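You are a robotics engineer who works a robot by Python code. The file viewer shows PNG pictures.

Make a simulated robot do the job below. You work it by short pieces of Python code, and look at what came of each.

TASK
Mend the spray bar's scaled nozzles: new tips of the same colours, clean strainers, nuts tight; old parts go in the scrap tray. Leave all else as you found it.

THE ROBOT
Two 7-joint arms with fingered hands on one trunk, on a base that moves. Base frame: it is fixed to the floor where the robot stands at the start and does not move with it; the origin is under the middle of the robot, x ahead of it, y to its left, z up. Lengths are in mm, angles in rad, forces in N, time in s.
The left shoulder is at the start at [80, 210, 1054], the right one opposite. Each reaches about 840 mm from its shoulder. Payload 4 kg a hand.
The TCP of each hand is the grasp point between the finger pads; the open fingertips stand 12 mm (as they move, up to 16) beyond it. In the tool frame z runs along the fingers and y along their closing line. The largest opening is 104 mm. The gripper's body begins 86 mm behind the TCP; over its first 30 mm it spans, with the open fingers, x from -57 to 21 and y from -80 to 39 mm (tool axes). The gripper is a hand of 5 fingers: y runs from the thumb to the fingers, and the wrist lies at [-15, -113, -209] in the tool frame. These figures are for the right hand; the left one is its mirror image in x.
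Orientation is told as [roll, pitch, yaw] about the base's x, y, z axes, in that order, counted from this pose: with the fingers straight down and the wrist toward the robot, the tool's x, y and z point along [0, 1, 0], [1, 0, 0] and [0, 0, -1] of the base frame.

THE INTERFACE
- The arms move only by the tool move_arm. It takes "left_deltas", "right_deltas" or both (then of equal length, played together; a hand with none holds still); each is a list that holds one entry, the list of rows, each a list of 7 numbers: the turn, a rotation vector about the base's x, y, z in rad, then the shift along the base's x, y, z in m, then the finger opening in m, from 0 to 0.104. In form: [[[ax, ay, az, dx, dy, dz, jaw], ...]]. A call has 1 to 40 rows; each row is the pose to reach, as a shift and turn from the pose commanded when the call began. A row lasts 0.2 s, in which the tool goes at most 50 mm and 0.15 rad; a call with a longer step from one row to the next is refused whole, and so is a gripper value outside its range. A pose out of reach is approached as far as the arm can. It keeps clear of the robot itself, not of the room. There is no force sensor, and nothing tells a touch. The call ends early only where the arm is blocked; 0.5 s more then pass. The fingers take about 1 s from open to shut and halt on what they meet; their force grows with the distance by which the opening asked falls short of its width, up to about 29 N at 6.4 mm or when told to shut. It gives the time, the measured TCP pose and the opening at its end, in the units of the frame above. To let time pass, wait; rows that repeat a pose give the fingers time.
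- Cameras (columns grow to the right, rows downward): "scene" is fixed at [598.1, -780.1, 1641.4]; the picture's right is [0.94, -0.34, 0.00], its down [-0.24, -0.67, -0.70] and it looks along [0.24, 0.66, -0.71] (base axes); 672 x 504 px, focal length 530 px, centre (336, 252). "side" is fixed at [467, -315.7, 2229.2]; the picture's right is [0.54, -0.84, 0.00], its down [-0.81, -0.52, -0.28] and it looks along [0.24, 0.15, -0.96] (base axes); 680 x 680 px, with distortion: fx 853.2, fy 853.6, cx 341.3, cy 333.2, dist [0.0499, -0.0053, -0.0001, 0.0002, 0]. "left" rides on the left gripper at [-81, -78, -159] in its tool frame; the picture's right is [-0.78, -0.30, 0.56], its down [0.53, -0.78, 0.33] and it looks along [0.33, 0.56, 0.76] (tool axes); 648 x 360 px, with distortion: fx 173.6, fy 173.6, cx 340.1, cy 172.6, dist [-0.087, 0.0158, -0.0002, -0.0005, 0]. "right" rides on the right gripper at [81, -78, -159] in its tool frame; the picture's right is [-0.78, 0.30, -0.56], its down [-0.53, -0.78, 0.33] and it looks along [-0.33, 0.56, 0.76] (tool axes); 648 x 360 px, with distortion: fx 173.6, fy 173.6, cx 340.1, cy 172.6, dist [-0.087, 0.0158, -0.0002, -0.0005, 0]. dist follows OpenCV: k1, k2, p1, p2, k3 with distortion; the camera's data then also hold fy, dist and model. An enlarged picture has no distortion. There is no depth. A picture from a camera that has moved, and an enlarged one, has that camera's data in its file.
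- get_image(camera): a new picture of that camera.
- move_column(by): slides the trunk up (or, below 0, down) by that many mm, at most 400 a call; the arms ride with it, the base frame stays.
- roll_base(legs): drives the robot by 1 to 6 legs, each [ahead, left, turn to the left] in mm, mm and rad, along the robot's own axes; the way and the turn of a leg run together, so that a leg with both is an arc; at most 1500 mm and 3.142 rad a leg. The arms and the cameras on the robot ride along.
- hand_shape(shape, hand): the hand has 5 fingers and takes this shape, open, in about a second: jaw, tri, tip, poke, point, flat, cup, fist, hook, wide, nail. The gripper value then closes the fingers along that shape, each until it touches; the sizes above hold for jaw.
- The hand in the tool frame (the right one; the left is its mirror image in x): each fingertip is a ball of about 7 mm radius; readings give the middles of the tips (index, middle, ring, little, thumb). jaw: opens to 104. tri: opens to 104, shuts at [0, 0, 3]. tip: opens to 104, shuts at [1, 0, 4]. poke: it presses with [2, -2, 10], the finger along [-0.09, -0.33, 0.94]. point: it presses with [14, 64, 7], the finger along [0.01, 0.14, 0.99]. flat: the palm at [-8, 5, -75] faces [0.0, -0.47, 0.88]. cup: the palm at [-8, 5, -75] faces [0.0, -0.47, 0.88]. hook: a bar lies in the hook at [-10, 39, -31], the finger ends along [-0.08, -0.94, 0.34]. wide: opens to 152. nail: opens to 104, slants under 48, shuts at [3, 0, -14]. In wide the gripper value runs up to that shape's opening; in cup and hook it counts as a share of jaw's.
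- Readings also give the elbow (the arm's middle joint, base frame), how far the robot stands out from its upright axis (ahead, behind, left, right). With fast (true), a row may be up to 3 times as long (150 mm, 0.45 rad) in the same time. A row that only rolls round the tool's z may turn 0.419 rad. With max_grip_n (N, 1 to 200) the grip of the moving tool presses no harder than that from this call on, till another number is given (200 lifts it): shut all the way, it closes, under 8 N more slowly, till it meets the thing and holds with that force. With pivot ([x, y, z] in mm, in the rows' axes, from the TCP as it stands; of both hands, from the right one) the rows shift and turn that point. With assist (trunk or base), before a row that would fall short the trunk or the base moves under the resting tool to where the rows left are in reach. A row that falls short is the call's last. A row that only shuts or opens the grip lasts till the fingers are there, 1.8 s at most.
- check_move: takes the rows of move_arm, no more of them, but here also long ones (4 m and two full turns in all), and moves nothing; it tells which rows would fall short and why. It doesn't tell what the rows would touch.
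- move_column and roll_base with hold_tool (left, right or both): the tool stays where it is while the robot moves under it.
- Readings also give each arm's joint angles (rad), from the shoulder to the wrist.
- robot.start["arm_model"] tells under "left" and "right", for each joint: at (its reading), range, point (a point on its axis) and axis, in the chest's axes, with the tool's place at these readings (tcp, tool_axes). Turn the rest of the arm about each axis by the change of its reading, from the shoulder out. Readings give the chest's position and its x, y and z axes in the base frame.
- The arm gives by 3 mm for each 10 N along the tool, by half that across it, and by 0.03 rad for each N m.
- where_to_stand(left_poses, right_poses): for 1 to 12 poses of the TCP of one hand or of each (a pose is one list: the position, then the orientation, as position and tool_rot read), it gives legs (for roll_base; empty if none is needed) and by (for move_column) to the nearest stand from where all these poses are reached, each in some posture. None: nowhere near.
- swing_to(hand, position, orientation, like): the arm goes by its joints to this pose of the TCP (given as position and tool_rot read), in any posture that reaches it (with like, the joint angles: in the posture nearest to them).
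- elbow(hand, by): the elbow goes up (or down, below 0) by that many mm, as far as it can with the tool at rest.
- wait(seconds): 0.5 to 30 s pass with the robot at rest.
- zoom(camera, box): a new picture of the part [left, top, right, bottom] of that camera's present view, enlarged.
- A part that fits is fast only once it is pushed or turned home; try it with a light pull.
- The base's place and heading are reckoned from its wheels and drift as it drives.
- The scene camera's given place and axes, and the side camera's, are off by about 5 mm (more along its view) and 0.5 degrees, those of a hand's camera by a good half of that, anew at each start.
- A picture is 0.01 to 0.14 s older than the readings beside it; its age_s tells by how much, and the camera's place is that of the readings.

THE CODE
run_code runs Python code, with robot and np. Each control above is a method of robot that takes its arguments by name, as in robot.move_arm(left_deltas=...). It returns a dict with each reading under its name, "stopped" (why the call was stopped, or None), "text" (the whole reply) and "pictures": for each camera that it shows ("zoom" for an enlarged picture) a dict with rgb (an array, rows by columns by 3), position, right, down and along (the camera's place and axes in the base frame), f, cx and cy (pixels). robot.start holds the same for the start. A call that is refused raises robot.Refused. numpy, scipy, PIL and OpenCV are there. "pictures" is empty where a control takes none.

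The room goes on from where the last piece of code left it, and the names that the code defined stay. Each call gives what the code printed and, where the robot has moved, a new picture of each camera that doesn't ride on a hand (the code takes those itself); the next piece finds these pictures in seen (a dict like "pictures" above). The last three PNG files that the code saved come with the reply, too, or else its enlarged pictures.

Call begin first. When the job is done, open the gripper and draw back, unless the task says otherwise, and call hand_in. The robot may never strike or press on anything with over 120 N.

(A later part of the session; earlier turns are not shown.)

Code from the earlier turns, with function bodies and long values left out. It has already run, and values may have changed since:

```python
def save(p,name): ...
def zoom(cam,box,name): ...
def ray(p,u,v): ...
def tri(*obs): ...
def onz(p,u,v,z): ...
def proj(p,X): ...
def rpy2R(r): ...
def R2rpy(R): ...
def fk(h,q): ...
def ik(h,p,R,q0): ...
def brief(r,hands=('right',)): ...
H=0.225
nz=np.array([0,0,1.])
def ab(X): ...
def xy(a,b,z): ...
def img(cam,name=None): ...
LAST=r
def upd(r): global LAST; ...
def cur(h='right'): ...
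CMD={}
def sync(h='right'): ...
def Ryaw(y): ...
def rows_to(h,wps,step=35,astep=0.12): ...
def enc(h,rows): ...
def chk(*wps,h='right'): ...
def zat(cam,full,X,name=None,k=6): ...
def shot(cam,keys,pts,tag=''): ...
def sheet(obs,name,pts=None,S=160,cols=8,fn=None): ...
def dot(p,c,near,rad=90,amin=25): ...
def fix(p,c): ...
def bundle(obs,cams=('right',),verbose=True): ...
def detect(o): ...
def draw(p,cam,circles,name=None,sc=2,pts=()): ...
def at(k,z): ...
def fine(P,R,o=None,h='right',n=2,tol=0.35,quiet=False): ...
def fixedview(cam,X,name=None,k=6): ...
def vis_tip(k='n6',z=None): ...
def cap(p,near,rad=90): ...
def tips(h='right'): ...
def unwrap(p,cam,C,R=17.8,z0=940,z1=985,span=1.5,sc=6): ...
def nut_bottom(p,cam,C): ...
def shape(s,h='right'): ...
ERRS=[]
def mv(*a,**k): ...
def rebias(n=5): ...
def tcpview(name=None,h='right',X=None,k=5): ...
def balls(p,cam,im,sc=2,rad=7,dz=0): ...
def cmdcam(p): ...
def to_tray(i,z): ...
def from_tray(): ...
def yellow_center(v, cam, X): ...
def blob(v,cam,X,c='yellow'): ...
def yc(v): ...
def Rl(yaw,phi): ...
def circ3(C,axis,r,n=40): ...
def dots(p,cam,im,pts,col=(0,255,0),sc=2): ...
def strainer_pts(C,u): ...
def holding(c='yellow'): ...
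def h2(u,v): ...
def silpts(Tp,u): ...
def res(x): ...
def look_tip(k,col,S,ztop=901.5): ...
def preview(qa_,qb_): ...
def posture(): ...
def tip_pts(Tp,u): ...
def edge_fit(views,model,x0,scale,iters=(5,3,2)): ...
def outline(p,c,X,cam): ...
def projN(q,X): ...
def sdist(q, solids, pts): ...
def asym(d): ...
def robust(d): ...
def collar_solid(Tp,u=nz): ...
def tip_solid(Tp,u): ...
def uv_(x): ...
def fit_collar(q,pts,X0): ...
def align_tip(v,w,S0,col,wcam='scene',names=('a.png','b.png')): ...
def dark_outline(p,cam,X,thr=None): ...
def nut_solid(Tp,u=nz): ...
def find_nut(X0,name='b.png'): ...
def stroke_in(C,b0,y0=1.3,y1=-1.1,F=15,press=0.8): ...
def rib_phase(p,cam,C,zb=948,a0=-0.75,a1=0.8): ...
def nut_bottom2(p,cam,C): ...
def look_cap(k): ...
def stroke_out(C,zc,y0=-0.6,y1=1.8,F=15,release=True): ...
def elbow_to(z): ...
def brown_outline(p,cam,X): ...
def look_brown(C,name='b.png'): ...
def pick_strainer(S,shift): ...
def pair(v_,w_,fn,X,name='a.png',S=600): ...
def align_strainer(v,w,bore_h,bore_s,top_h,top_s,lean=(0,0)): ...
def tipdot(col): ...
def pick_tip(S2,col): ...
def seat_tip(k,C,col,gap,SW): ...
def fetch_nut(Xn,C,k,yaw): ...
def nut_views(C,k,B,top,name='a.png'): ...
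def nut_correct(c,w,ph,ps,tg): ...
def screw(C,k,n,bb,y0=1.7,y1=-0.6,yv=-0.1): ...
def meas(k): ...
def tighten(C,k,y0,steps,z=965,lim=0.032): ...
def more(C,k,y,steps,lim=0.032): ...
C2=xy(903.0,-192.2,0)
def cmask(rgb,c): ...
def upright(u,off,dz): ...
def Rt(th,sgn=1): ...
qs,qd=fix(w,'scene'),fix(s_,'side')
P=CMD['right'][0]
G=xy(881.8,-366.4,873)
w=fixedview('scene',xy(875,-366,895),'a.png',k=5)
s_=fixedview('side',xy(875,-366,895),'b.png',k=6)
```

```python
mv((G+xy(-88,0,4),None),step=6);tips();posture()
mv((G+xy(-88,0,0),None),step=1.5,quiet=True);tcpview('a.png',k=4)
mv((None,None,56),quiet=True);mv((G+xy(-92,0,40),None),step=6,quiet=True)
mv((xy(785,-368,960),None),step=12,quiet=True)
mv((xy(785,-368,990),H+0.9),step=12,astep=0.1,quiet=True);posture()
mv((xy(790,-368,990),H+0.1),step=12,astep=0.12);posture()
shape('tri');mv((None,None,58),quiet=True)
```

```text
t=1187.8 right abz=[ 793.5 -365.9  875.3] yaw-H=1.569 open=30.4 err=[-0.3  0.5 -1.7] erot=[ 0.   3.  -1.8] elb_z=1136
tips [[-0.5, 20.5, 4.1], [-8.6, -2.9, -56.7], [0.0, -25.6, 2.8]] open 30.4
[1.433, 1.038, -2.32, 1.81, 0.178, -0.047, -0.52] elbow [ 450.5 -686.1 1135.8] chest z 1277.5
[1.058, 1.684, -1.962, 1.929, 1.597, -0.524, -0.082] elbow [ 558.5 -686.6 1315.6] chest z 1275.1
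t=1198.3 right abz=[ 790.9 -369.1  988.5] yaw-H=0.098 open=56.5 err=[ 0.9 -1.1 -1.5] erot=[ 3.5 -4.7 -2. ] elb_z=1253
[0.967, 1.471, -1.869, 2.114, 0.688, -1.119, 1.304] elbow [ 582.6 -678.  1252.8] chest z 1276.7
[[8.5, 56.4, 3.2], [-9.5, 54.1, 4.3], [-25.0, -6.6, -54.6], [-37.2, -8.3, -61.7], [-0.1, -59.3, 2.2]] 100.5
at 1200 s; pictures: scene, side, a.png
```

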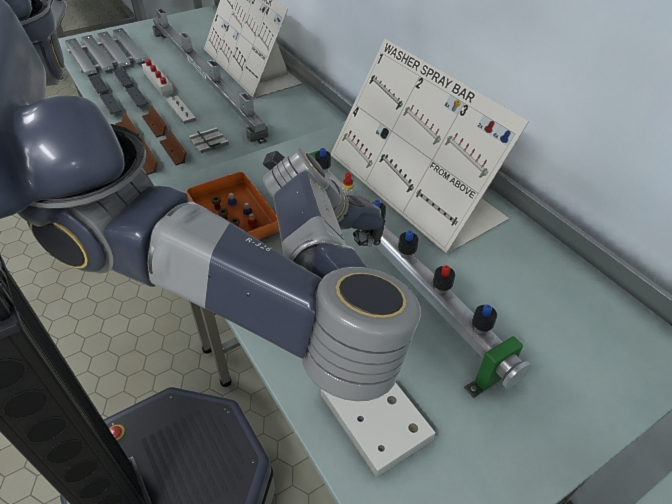

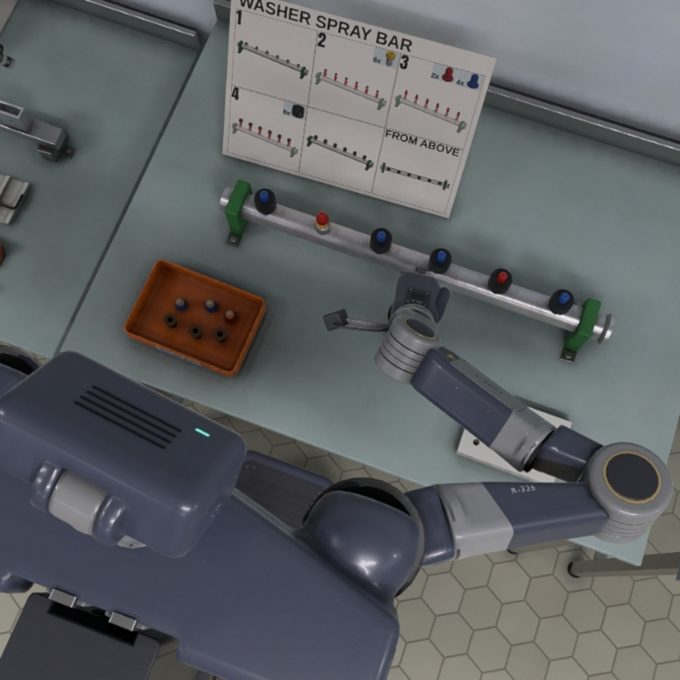

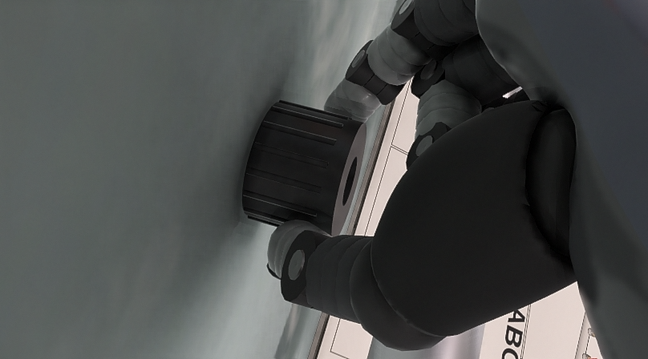

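```python
N0=xy(796,-367,0)
tcpview('a.png',X=N0+870*nz,k=3)
mv((N0+950*nz,None),step=14);mv((N0+925*nz,None),step=10);mv((N0+905*nz,None),step=10);posture()
print(np.array([np.r_[ab(e[0][:3]),e[0][3:]*1000] for e in ERRS[-24:]]))
print(len(ERRS))
```

```text
t=1201.6 right abz=[ 796.  -367.1  947.2] yaw-H=0.100 open=57.4 err=[-0.  -0.1 -2.8] erot=[ 0.4 -4.  -0. ] elb_z=1226
t=1202.6 right abz=[ 794.7 -367.9  922.8] yaw-H=0.102 open=57.4 err=[-1.3 -0.9 -2.2] erot=[ 0.4 -4.   2. ] elb_z=1209
t=1203.6 right abz=[ 796.2 -366.3  902.8] yaw-H=0.098 open=57.4 err=[ 0.2  0.7 -2.2] erot=[ 3.   0.3 -2. ] elb_z=1196
[0.946, 1.283, -2.068, 1.958, 0.422, -1.012, 1.365] elbow [ 584.2 -663.6 1195.9] chest z 1273.0
[[-0.1 -2.4  1.6  1.1  0.3  0.9]
 [ 0.9  0.4  1.5  1.1  0.3  0.9]
 [ 0.  -1.   1.6  1.4  2.5 -0. ]
 [-0.4  0.6  0.5 -1.3  0.6  1. ]
 [-0.9 -0.9  1.4 -1.3  0.6 -1. ]
 [-0.4 -0.4  1.4 -1.3  0.6  1. ]
 [-0.8  0.2  0.7 -3.2 -4.   3. ]
 [-0.7 -0.9 -3.5 -3.2  4.9 -3. ]
 [-0.7 -0.9 -2.8 -2.6  2.5 -1.8]
 [ 1.   1.2 -2.6 -2.6  2.5 -1.8]
 [-1.1  0.6 -0.9 -2.6  2.5 -1.8]
 [-0.3 -1.4 -3.2 -2.6  2.5 -1.8]
 [ 0.2 -0.7 -2.6 -2.6  2.5 -3.8]
 [-1.   1.  -1.1 -0.7  2.9 -1.8]
 [ 0.1 -0.6 -3.2 -2.6  2.5 -3.8]
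 [-0.3  0.5 -1.7 -0.7  2.9 -1.8]
 [ 0.6  0.7 -1.7 -2.6  2.5 -3.8]
 [-0.9  0.2 -1.7 -2.6  2.5 -1.8]
 [-0.7 -0.  -2.  -2.6  2.5 -1.8]
 [-0.3  2.2 -1.6 -2.3  4.4 -0. ]
 [ 0.9 -1.1 -1.5  4.4 -3.8 -2. ]
 [-0.  -0.1 -2.8  1.3 -3.8 -0. ]
 [-1.3 -0.9 -2.2  1.3 -3.8  2. ]
 [ 0.2  0.7 -2.2  2.8  1.  -2. ]]
185
at 1204 s; pictures: scene, side, a.png
```

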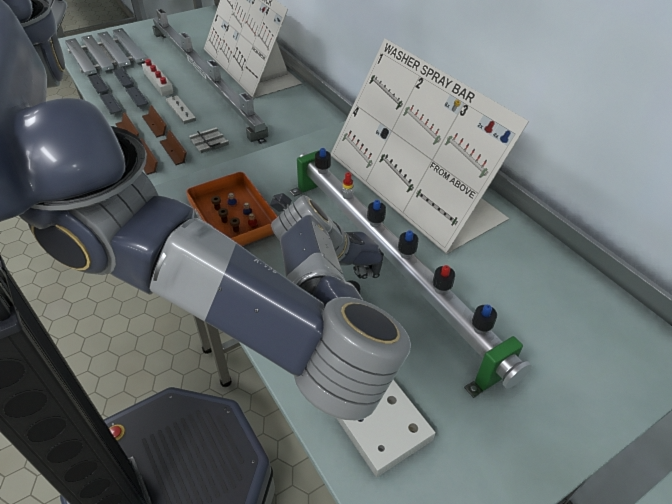

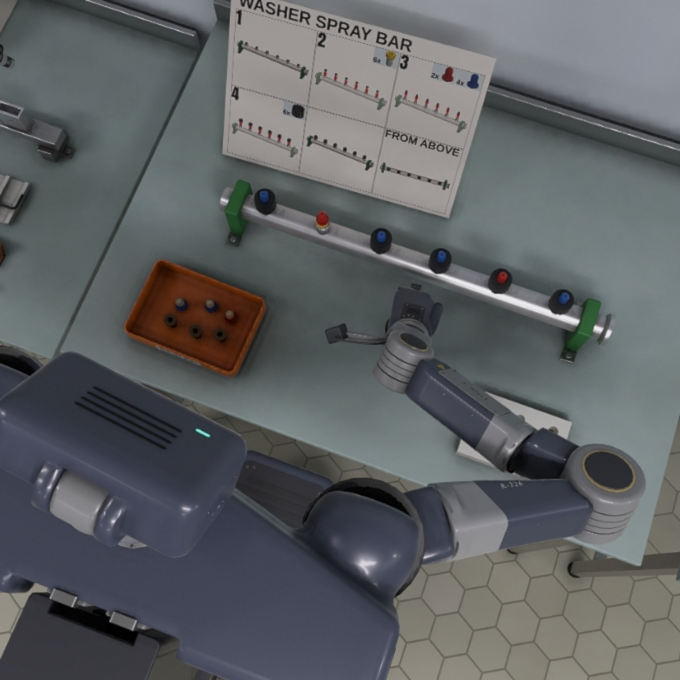

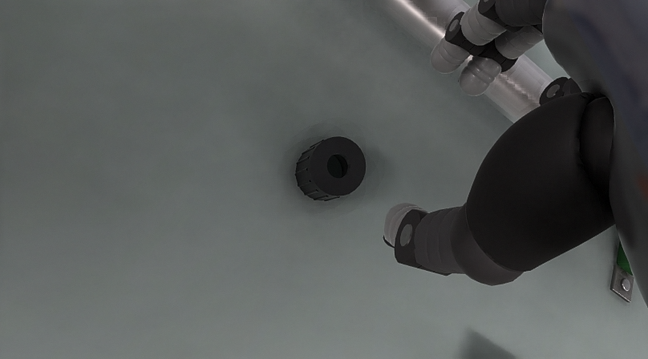

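```python
pre=np.mean([e[0] for e in ERRS[-75:-18]],0);post=np.mean([e[0] for e in ERRS[-17:]],0);m=post-pre
print(ab(pre[:3]),ab(post[:3]),pre[3:]*1000,post[3:]*1000)
p,Q=CMD['right'];CMD['right']=(p+m[:3],Q)
for e in ERRS[-17:]: e[0]=e[0]-np.r_[m[:3],0,0,0]
mv((N0+905*nz,H+0.1))
Xn=find_nut(N0+881.4*nz)
```

```text
[-0.3 -0.4  0.7] [-0.3  0.  -2.2] [-0.1  0.9  1.6] [-1.2  1.6 -1.8]
t=1204.1 right abz=[ 795.4 -366.4  904.9] yaw-H=0.098 open=57.4 err=[-0.6  0.6 -0.1] erot=[ 3.1 -0.7 -2. ] elb_z=1199
nut at [ 795.7 -365.9  881.4]
at 1204 s; pictures: scene, side, b.png
```

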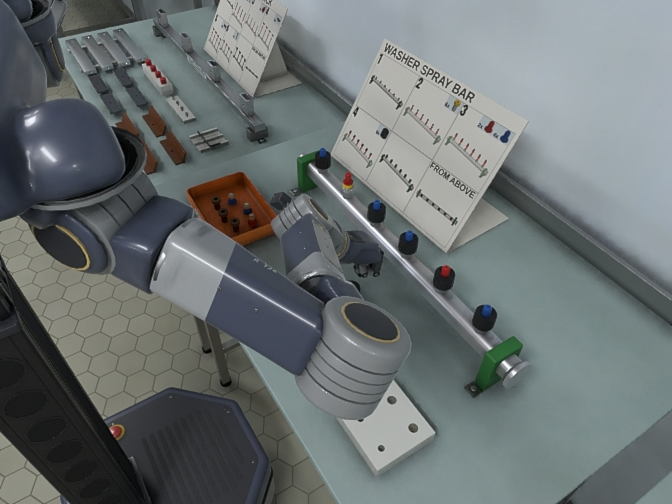

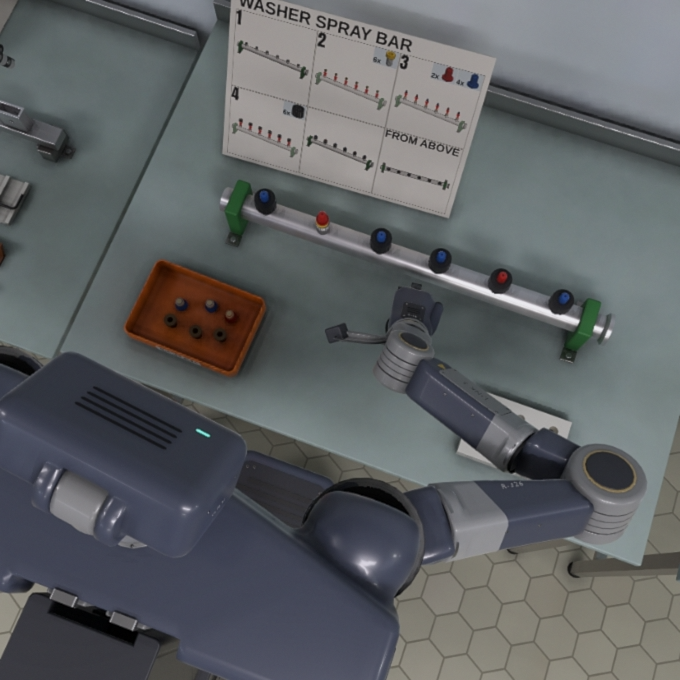

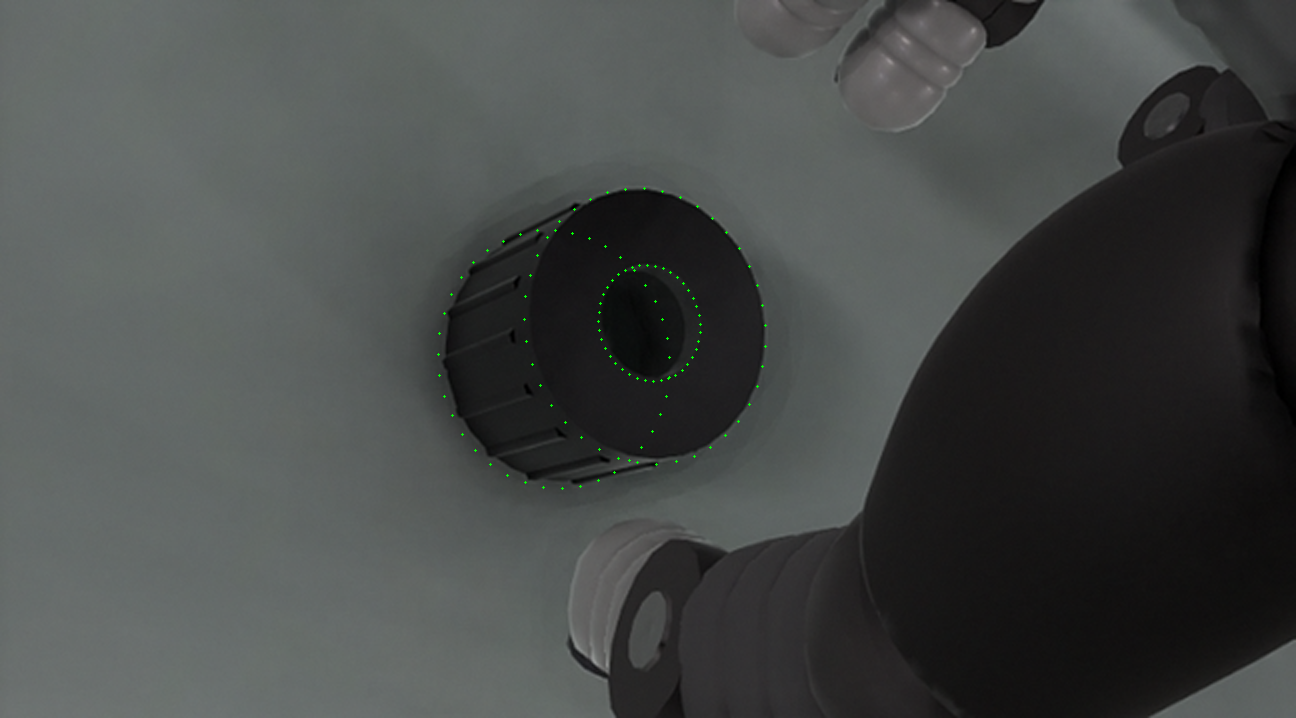

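```python
fetch_nut(Xn+xy(0.5,-0.7,0),C2,'n2',0.05)
B=xy(902.9,-192.3,959.4)
top=CMD['right'][0]+xy(-3,0,10)
c,w=nut_views(C2,'n2',B,top)
```

```text
t=1207.2 right abz=[ 797.1 -368.   872.2] yaw-H=0.098 open=30.0 err=[ 0.1 -1.4  0.7] erot=[ 3.1 -0.7 -2. ] elb_z=1177
tips [[8.8, 19.9, 4.2], [-9.2, 19.9, 4.8], [-0.7, -24.1, 2.5]] open 30.0
t=1212.9 right abz=[ 902.4 -192.6 1036.6] yaw-H=0.048 open=28.3 err=[-0.6 -0.4  1.6] erot=[ 1.9  1.1 -2. ] elb_z=1270
tips [[8.0, 21.1, 3.1], [-8.8, 19.2, 3.9], [0.7, -23.1, 3.6]] open 28.3
[-0.127, 0.834, -0.592, 1.492, 0.068, -1.674, 0.653] elbow [ 639.4 -403.  1062.9] chest z 1278.1
t=1216.7 right abz=[ 903.5 -192.5 1017.4] yaw-H=0.050 open=28.7 err=[ 0.5 -0.3  1.4] erot=[ 0. -1. -0.] elb_z=1058
[-0.12, 0.794, -0.606, 1.482, 0.051, -1.627, 0.66] elbow [ 630.5 -406.6 1057.8] chest z 1278.1
at 1217 s; pictures: scene, side, a.png
```

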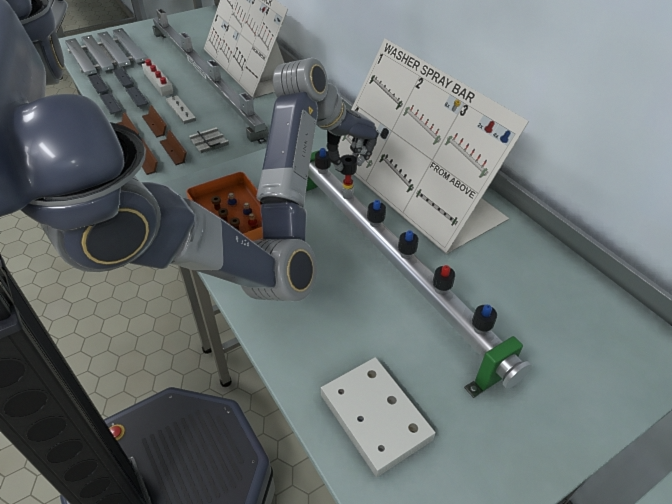

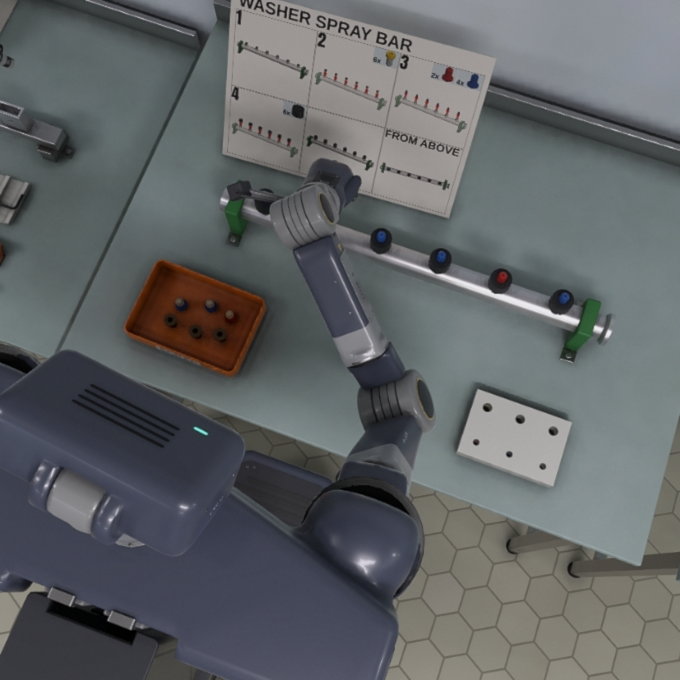

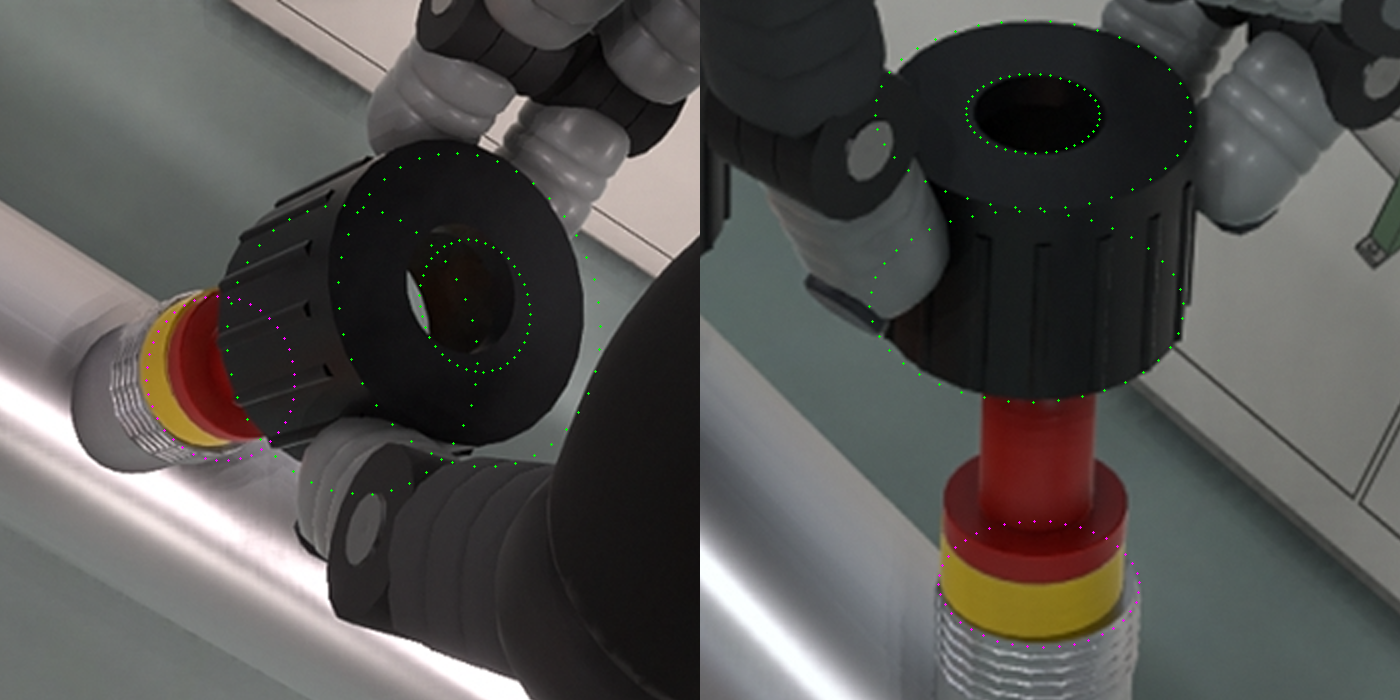

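```python
c['position']=c['position']+xy(0.2,-1.3,0)
tg=xy(902.6,-192.2,0)
P,NOFF=nut_correct(c,w,(460,289),(1037.5,114),tg);print(ab(P),NOFF)
mv((P+1016*nz,None),step=2,quiet=True)
mv((P+(1003-NOFF)*nz,None),step=2.5);tips()
c,w=nut_views(C2,'n2',B,tg+1003*nz)
```

```text
nut top [ 901.2 -191.5 1025. ] [np.float64(0.03783212241240781), np.float64(0.03783212241219656)] correction [ 1.4 -0.7 -0. ]
[ 904.4 -192.9    0. ] 9.014999763808646
t=1219.3 right abz=[ 903.8 -193.   994.2] yaw-H=0.050 open=28.3 err=[-0.6 -0.1  0.2] erot=[ 0. -1. -0.] elb_z=1049
tips [[8.7, 19.6, 3.8], [-7.4, 19.5, 4.3], [1.7, -22.6, 3.4]] open 28.3
at 1219 s; pictures: scene, side, a.png
```

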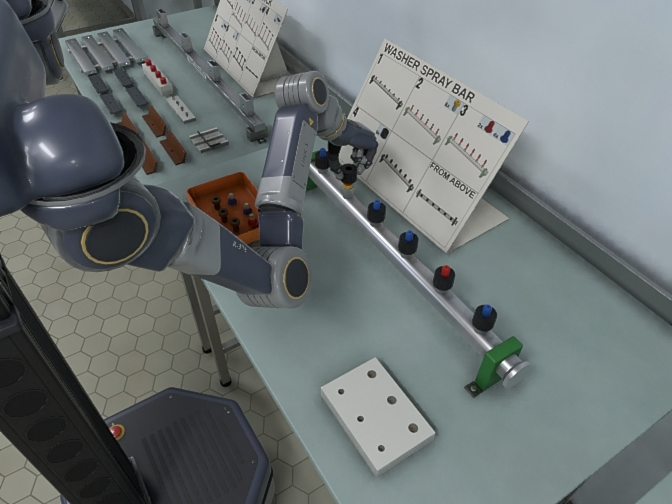

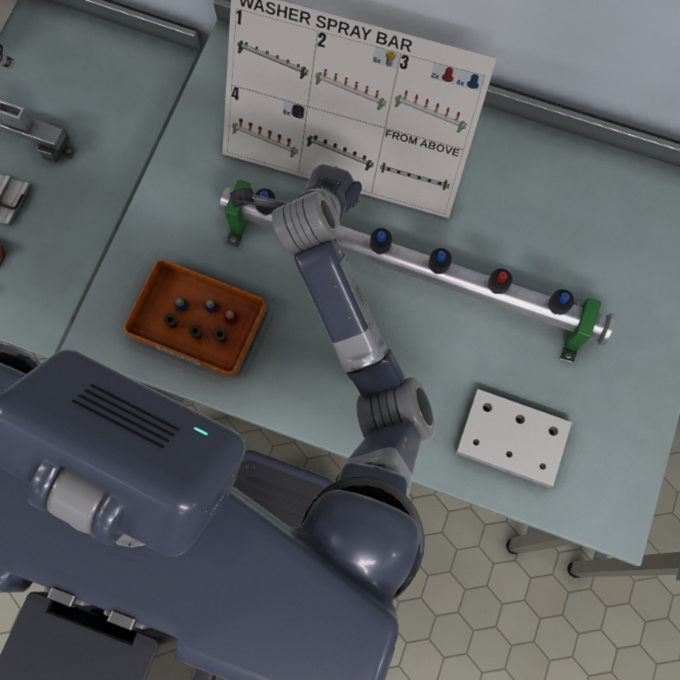

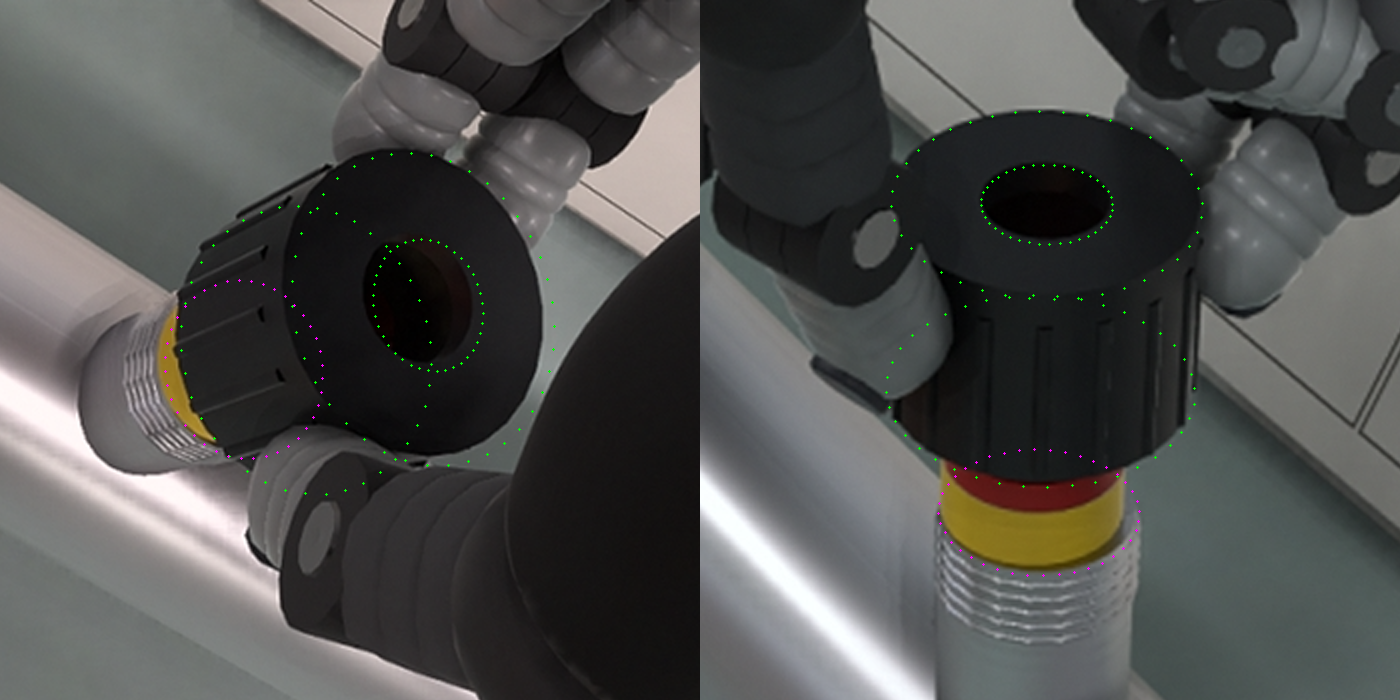

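```python
mv((P+(987-NOFF)*nz,None),step=1.5);tips()
c,w=nut_views(C2,'n2',B,tg+987*nz)
```

```text
t=1221.8 right abz=[ 902.9 -194.2  977.8] yaw-H=0.050 open=28.3 err=[-1.5 -1.3 -0.2] erot=[ 0. -1. -0.] elb_z=1042
tips [[8.7, 19.6, 3.8], [-7.4, 19.5, 4.3], [1.7, -22.6, 3.4]] open 28.3
at 1222 s; pictures: scene, side, a.png
```

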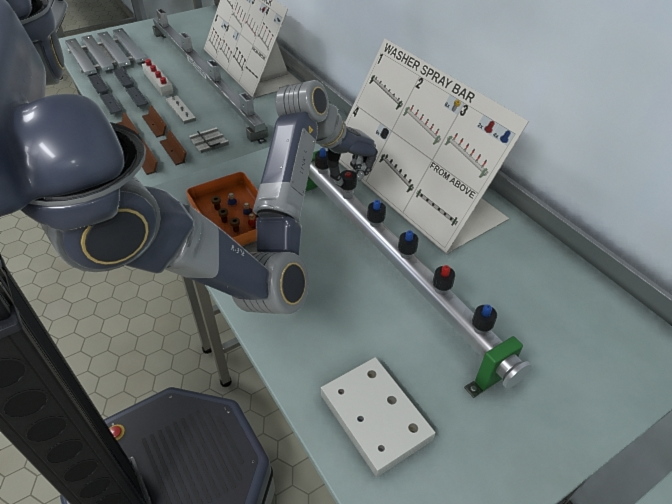

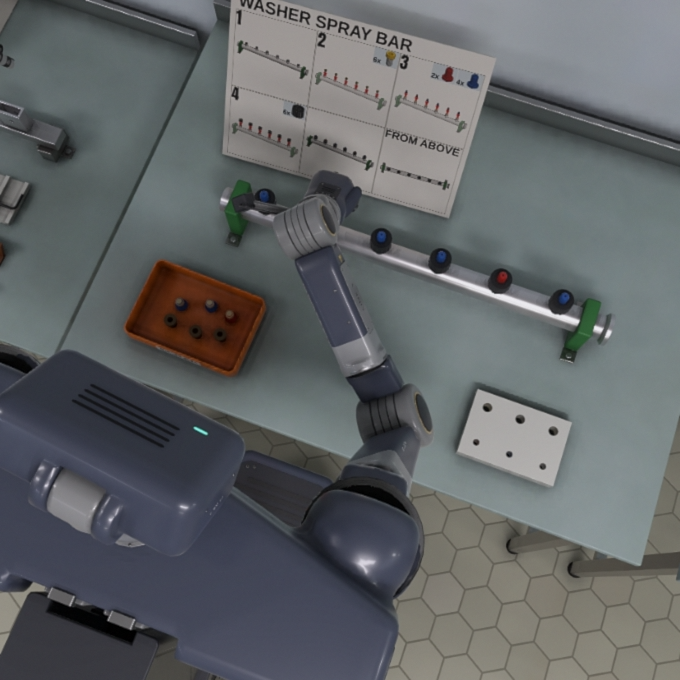

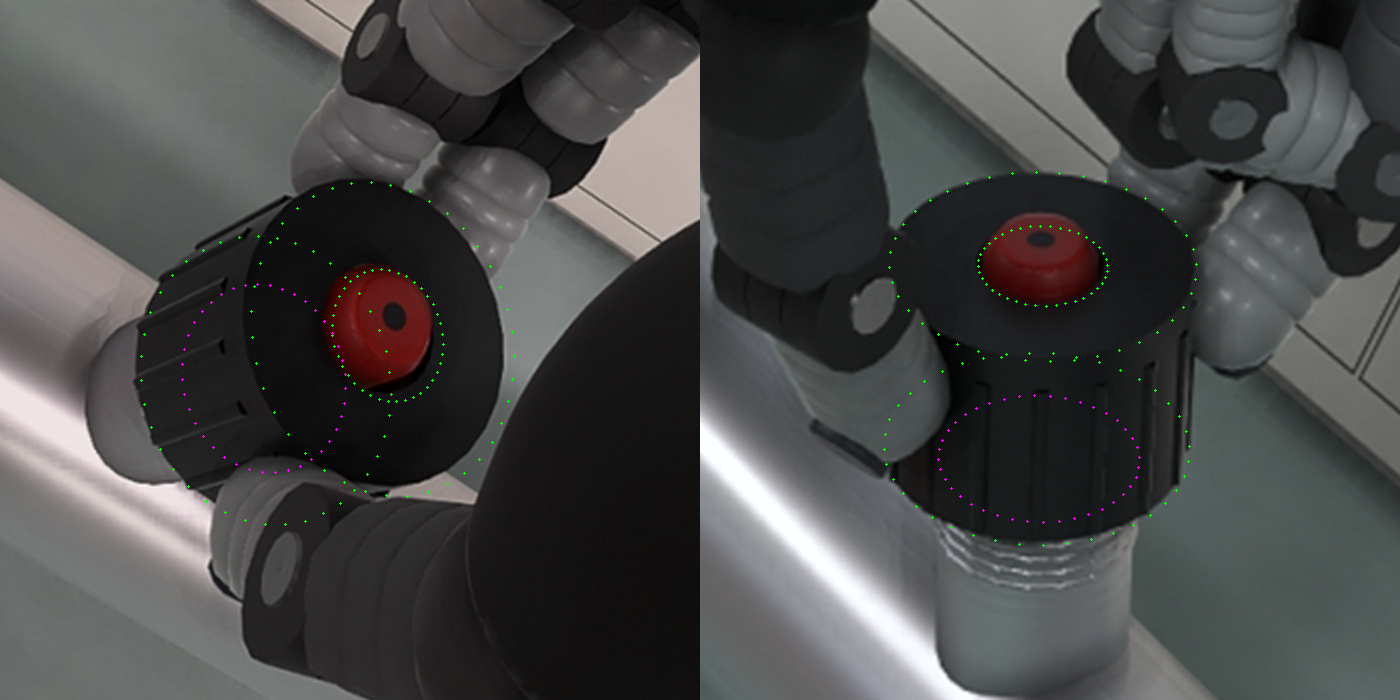

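```python
mv((P+(979.7-NOFF)*nz,None),step=1.5);tips()
mv((None,None,58),quiet=True);mv((C2+971*nz,H-0.1),astep=0.1,quiet=True)
bb,w=meas('n2');posture()
```

```text
t=1223.0 right abz=[ 904.5 -193.3  972.8] yaw-H=0.050 open=28.2 err=[ 0.1 -0.3  2.1] erot=[ 0.1 -2.  -0. ] elb_z=1038
tips [[8.7, 19.6, 3.8], [-7.4, 19.5, 4.3], [1.7, -22.6, 3.4]] open 28.2
bottom 954.775 (0.05, 0.6)
[-0.162, 0.723, -0.614, 1.412, -0.077, -1.58, 0.829] elbow [ 613.9 -401.3 1043.4] chest z 1278.1
at 1225 s; pictures: scene, side, 1500_zoom.png
```

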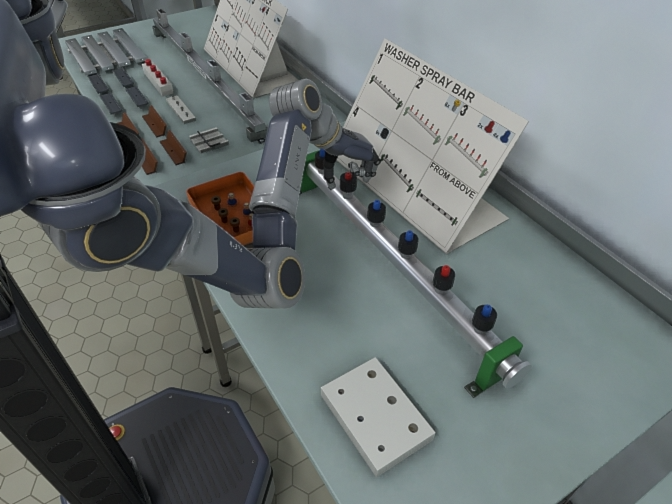

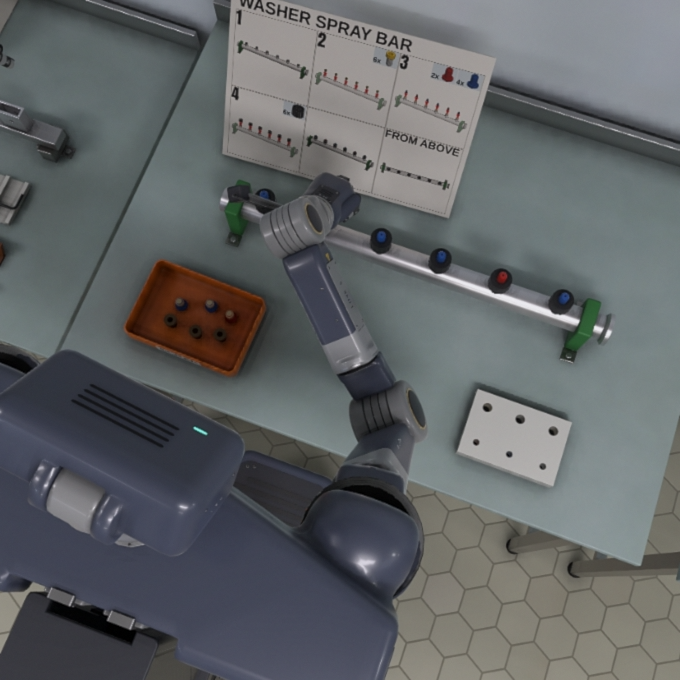

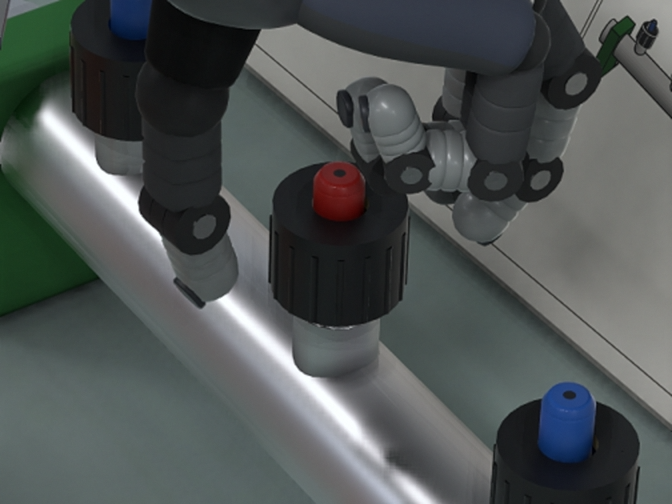

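```python
def screw2(C,k,n,bb,y0=1.8,y1=-0.5,yv=-0.1):
    for s in range(n):
        stroke_in(C,bb-0.85,y0=y0,y1=y1)
        mv((C+(bb+16)*nz,H+yv),astep=0.3,quiet=True)
        if LAST['right_elbow'][2]>1105: elbow_to(1072)
        b2,w=meas(k);print('q2',LAST['right_joint angles'][1])
        assert 0.4<bb-b2<1.2,(bb,b2)
        bb=b2
    return bb,w
elbow_to(1078)
bb,w=screw2(C2,'n2',3,bb)
```

```text
[0.028, 0.862, -0.979, 1.41, 0.152, -1.571, 1.026] elbow [ 650.7 -440.  1071.6] chest z 1278.6
t=1235.0 right abz=[ 905.2 -191.7  970.1] yaw-H=-0.504 open=26.3 err=[2.2 0.5 0.7] erot=[ 0.5 -9.4 -4. ] elb_z=1087
tips [[9.1, 18.2, 3.5], [-8.3, 20.0, 4.6], [0.1, -22.1, 2.8]] open 26.3
bottom 954.062 (0.078, 0.55)
q2 0.873
t=1245.8 right abz=[ 904.3 -192.2  969.5] yaw-H=-0.502 open=25.5 err=[ 1.3 -0.   0.8] erot=[ 4.1 -9.1 -2. ] elb_z=1091
tips [[9.0, 18.5, 3.9], [-8.1, 21.0, 3.8], [-0.4, -22.2, 3.1]] open 25.5
bottom 953.353 (0.126, 0.54)
q2 0.89
t=1256.5 right abz=[ 903.  -192.5  969.4] yaw-H=-0.506 open=25.4 err=[ 0.  -0.3  1.4] erot=[ 5.3 -2.9 -6. ] elb_z=1093
tips [[9.5, 19.7, 4.4], [-9.1, 20.1, 4.4], [-0.6, -22.0, 2.8]] open 25.4
bottom 952.637 (0.262, 0.62)
q2 0.904
at 1259 s; pictures: scene, side, 1508_zoom.png, 1514_zoom.png, 1520_zoom.png
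```

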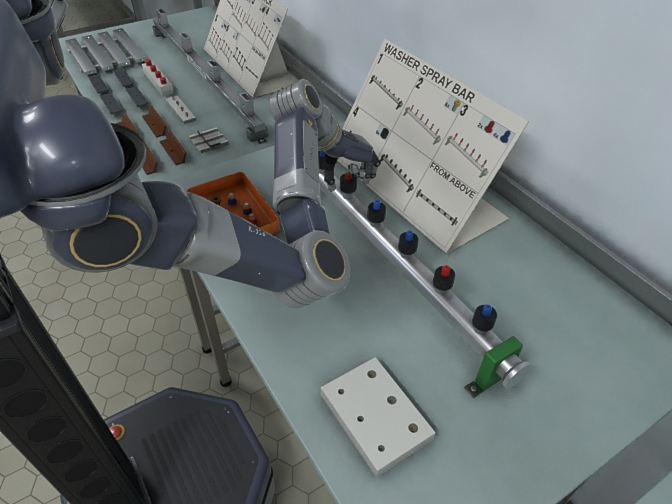

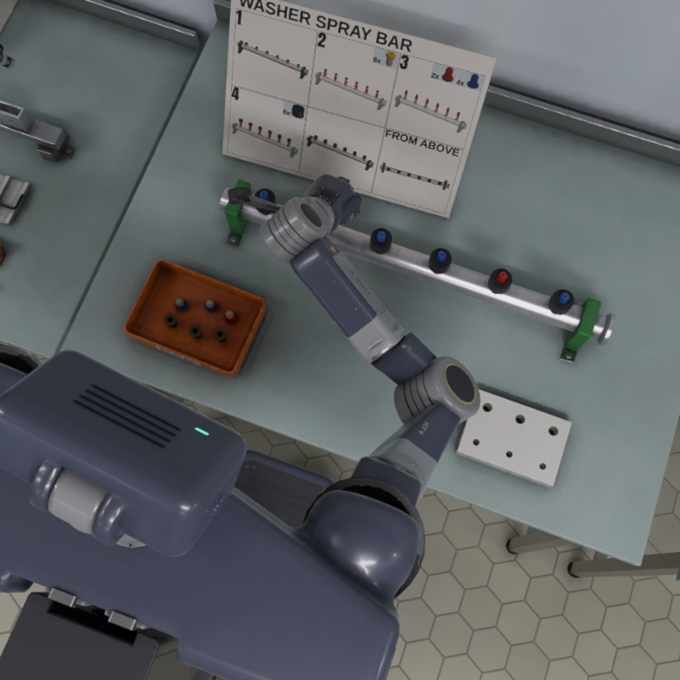

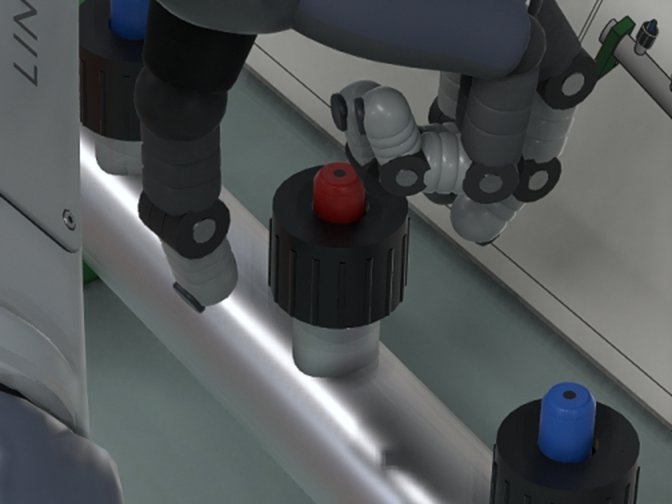

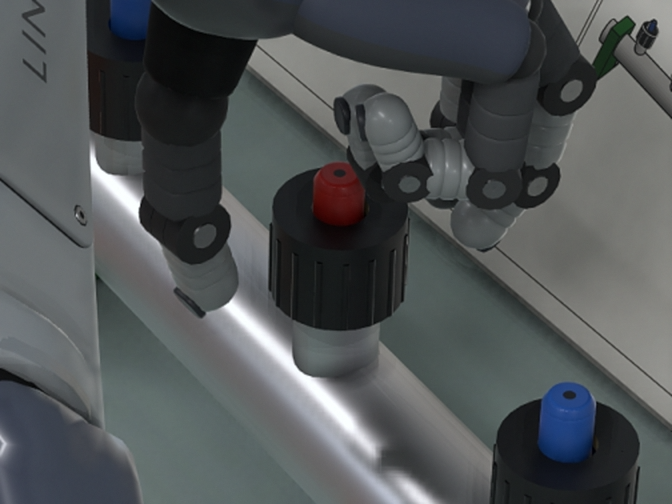

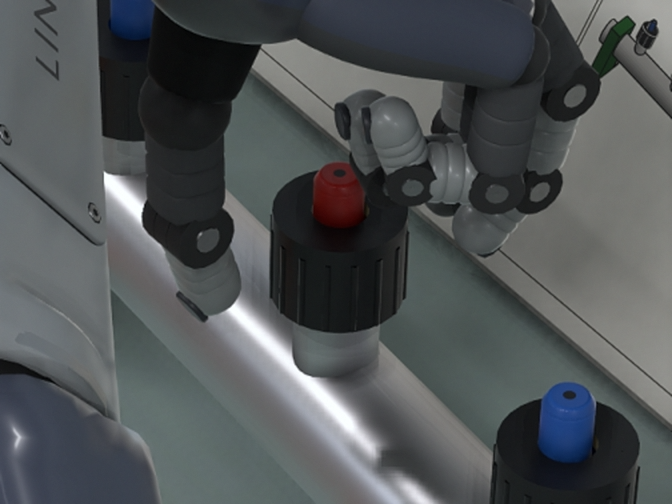

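```python
bb,w=screw2(C2,'n2',4,bb)
rem=(bb-948.865)/0.3183;print('remaining rad',rem)
t_=min(2.3,rem-0.7)
stroke_in(C2,bb-0.85,y0=-0.5+t_,y1=-0.5)
mv((C2+965*nz,H-0.1),astep=0.3,quiet=True)
bb,w=meas('n2');posture()
```

```text
t=1266.9 right abz=[ 903.6 -194.2  967.4] yaw-H=-0.504 open=26.4 err=[ 0.6 -2.   0.1] erot=[ 2.  -6.8 -4. ] elb_z=1100
tips [[8.9, 18.4, 3.9], [-8.9, 18.8, 3.8], [1.5, -22.4, 1.8]] open 26.4
bottom 951.93 (0.319, 0.63)
q2 0.918
t=1277.7 right abz=[ 902.9 -192.3  968.2] yaw-H=-0.505 open=26.9 err=[-0.1 -0.1  1.7] erot=[-1.9 -3.5 -5. ] elb_z=1101
tips [[8.8, 20.8, 4.5], [-8.9, 18.8, 4.1], [0.0, -22.0, 3.2]] open 26.9
bottom 951.169 (0.36, 0.62)
q2 0.944
t=1288.4 right abz=[ 902.5 -192.6  967.3] yaw-H=-0.503 open=25.6 err=[-0.5 -0.4  1.5] erot=[ 2.9 -7.3 -3. ] elb_z=1106
tips [[9.1, 20.4, 4.0], [-7.8, 18.9, 3.8], [1.0, -21.9, 2.9]] open 25.6
bottom 950.427 (0.391, 0.65)
q2 0.953
t=1298.7 right abz=[ 903.3 -193.8  966.6] yaw-H=-0.503 open=26.2 err=[ 0.3 -1.6  1.6] erot=[ 3.5 -1.9 -3. ] elb_z=1110
tips [[9.3, 18.5, 4.8], [-9.9, 18.8, 4.6], [-0.3, -22.7, 2.9]] open 26.2
bottom 949.704 (0.043, 0.58)
q2 0.976
remaining rad 2.635878102418918
t=1308.6 right abz=[ 903.2 -191.4  966.4] yaw-H=-0.505 open=27.6 err=[0.2 0.8 2. ] erot=[ 0.7 -5.  -5. ] elb_z=1115
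tips [[10.1, 19.3, 4.7], [-8.5, 21.0, 3.0], [-0.1, -21.9, 2.7]] open 27.6
bottom 949.092 (0.095, 0.54)
[0.12, 0.998, -1.23, 1.405, 0.335, -1.52, 1.183] elbow [ 671.9 -468.2 1113.4] chest z 1278.4
at 1311 s; pictures: scene, side, 1539_zoom.png, 1545_zoom.png, 1551_zoom.png
```

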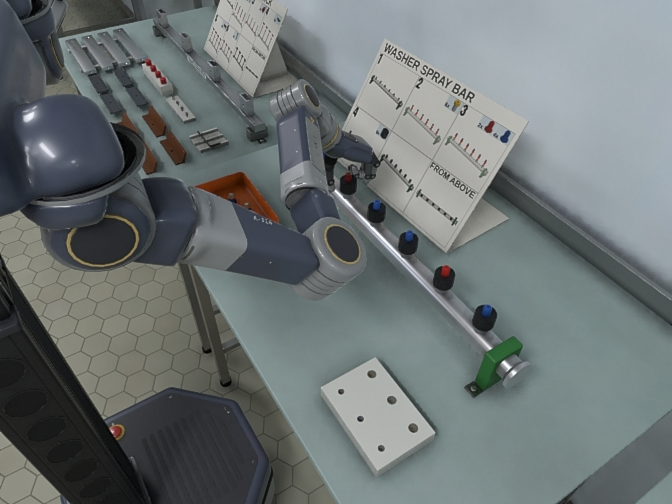

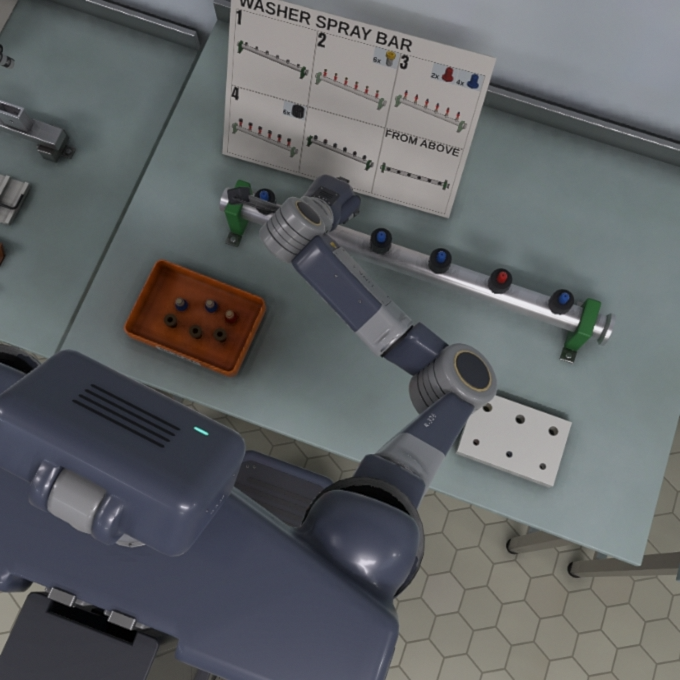

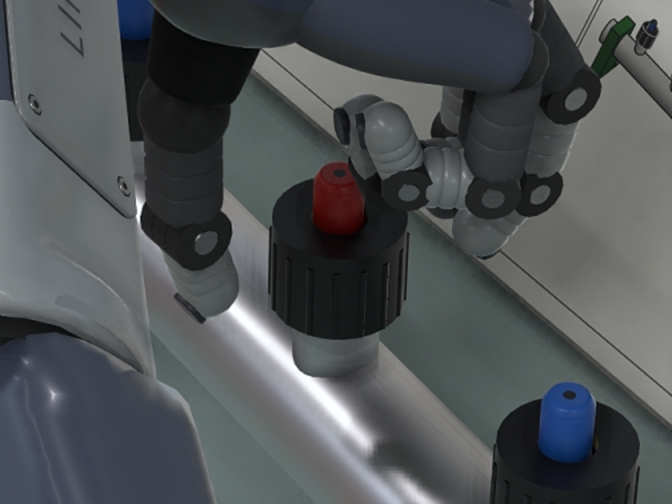

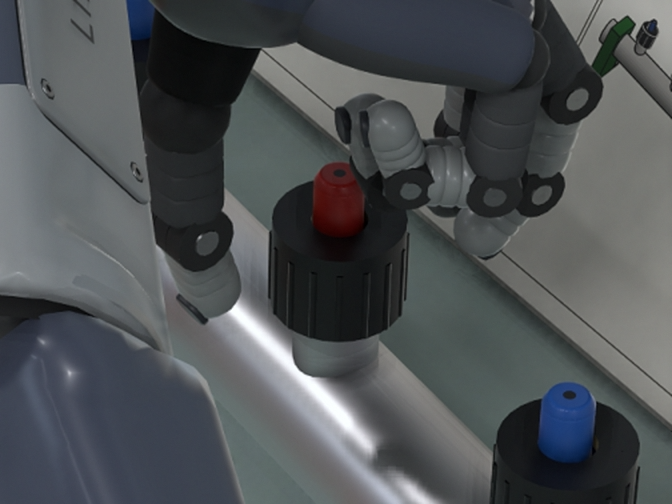

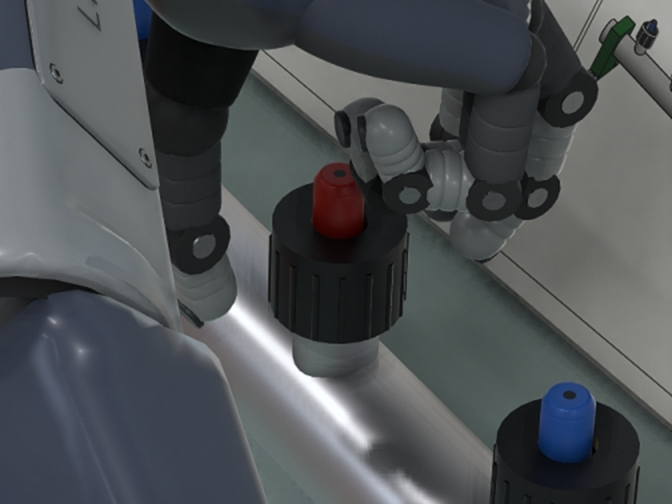

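```python
elbow_to(1075)
y=tighten(C2,'n2',0.7,[0.25,0.2,0.2,0.15,0.15,0.12])
```

```text
[0.045, 0.871, -1.021, 1.401, 0.173, -1.553, 1.051] elbow [ 651.  -446.5 1076.4] chest z 1278.9
tips [[8.9, 20.8, 4.0], [-8.3, 20.5, 4.1], [-0.5, -22.5, 1.9]] open 28.2
t=1316.3 right abz=[ 904.4 -192.8  966.3] yaw-H=0.453 open=22.9 err=[ 1.4 -0.6  1.4] erot=[1.8 0.9 3. ] elb_z=1075
tips [[8.9, 19.0, 4.7], [-8.9, 19.9, 3.2], [-1.9, -20.8, 3.4]] open 22.9
  turned 0.25 lag 0.003 (0.35, 0.57)
t=1317.3 right abz=[ 901.9 -192.9  965.7] yaw-H=0.250 open=22.6 err=[-1.1 -0.7  0.8] erot=[ 4.6 -6.   0. ] elb_z=1071
tips [[8.9, 19.0, 4.7], [-8.9, 19.9, 3.2], [-1.9, -20.8, 3.4]] open 22.6
  turned 0.45 lag 0.0 (0.1, 0.49)
t=1318.4 right abz=[ 901.9 -193.1  965.8] yaw-H=0.056 open=22.5 err=[-1.1 -0.9  1. ] erot=[1.8 3.1 6. ] elb_z=1075
tips [[9.8, 19.0, 4.3], [-8.9, 19.9, 3.2], [-1.9, -20.8, 3.4]] open 22.5
  turned 0.65 lag 0.006 (0.32, 0.61)
t=1319.3 right abz=[ 901.8 -192.5  966. ] yaw-H=-0.091 open=22.0 err=[-1.2 -0.3  1.2] erot=[0.3 3.  9. ] elb_z=1073
tips [[9.8, 19.0, 4.3], [-8.0, 20.1, 4.1], [-0.6, -21.7, 3.4]] open 22.0
  turned 0.8 lag 0.009 (0.225, 0.67)
t=1320.0 right abz=[ 903.6 -189.6  965.7] yaw-H=-0.242 open=21.7 err=[0.6 2.6 1. ] erot=[ 1.  -0.2  8. ] elb_z=1078
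tips [[9.1, 17.6, 4.0], [-9.5, 18.8, 3.0], [4.2, -19.5, 2.0]] open 21.7
  turned 0.95 lag 0.008 (0.131, 0.55)
t=1320.7 right abz=[ 903.7 -189.6  966.3] yaw-H=-0.354 open=21.9 err=[0.7 2.6 1.6] erot=[ 4.8 -7.2 16. ] elb_z=1079
tips [[9.0, 16.4, 4.4], [-10.2, 20.2, 4.2], [1.3, -19.9, 1.8]] open 21.9
  turned 1.07 lag 0.016 (0.101, 0.52)
at 1321 s; pictures: scene, side, 1563_zoom.png, 1565_zoom.png, 1567_zoom.png
```

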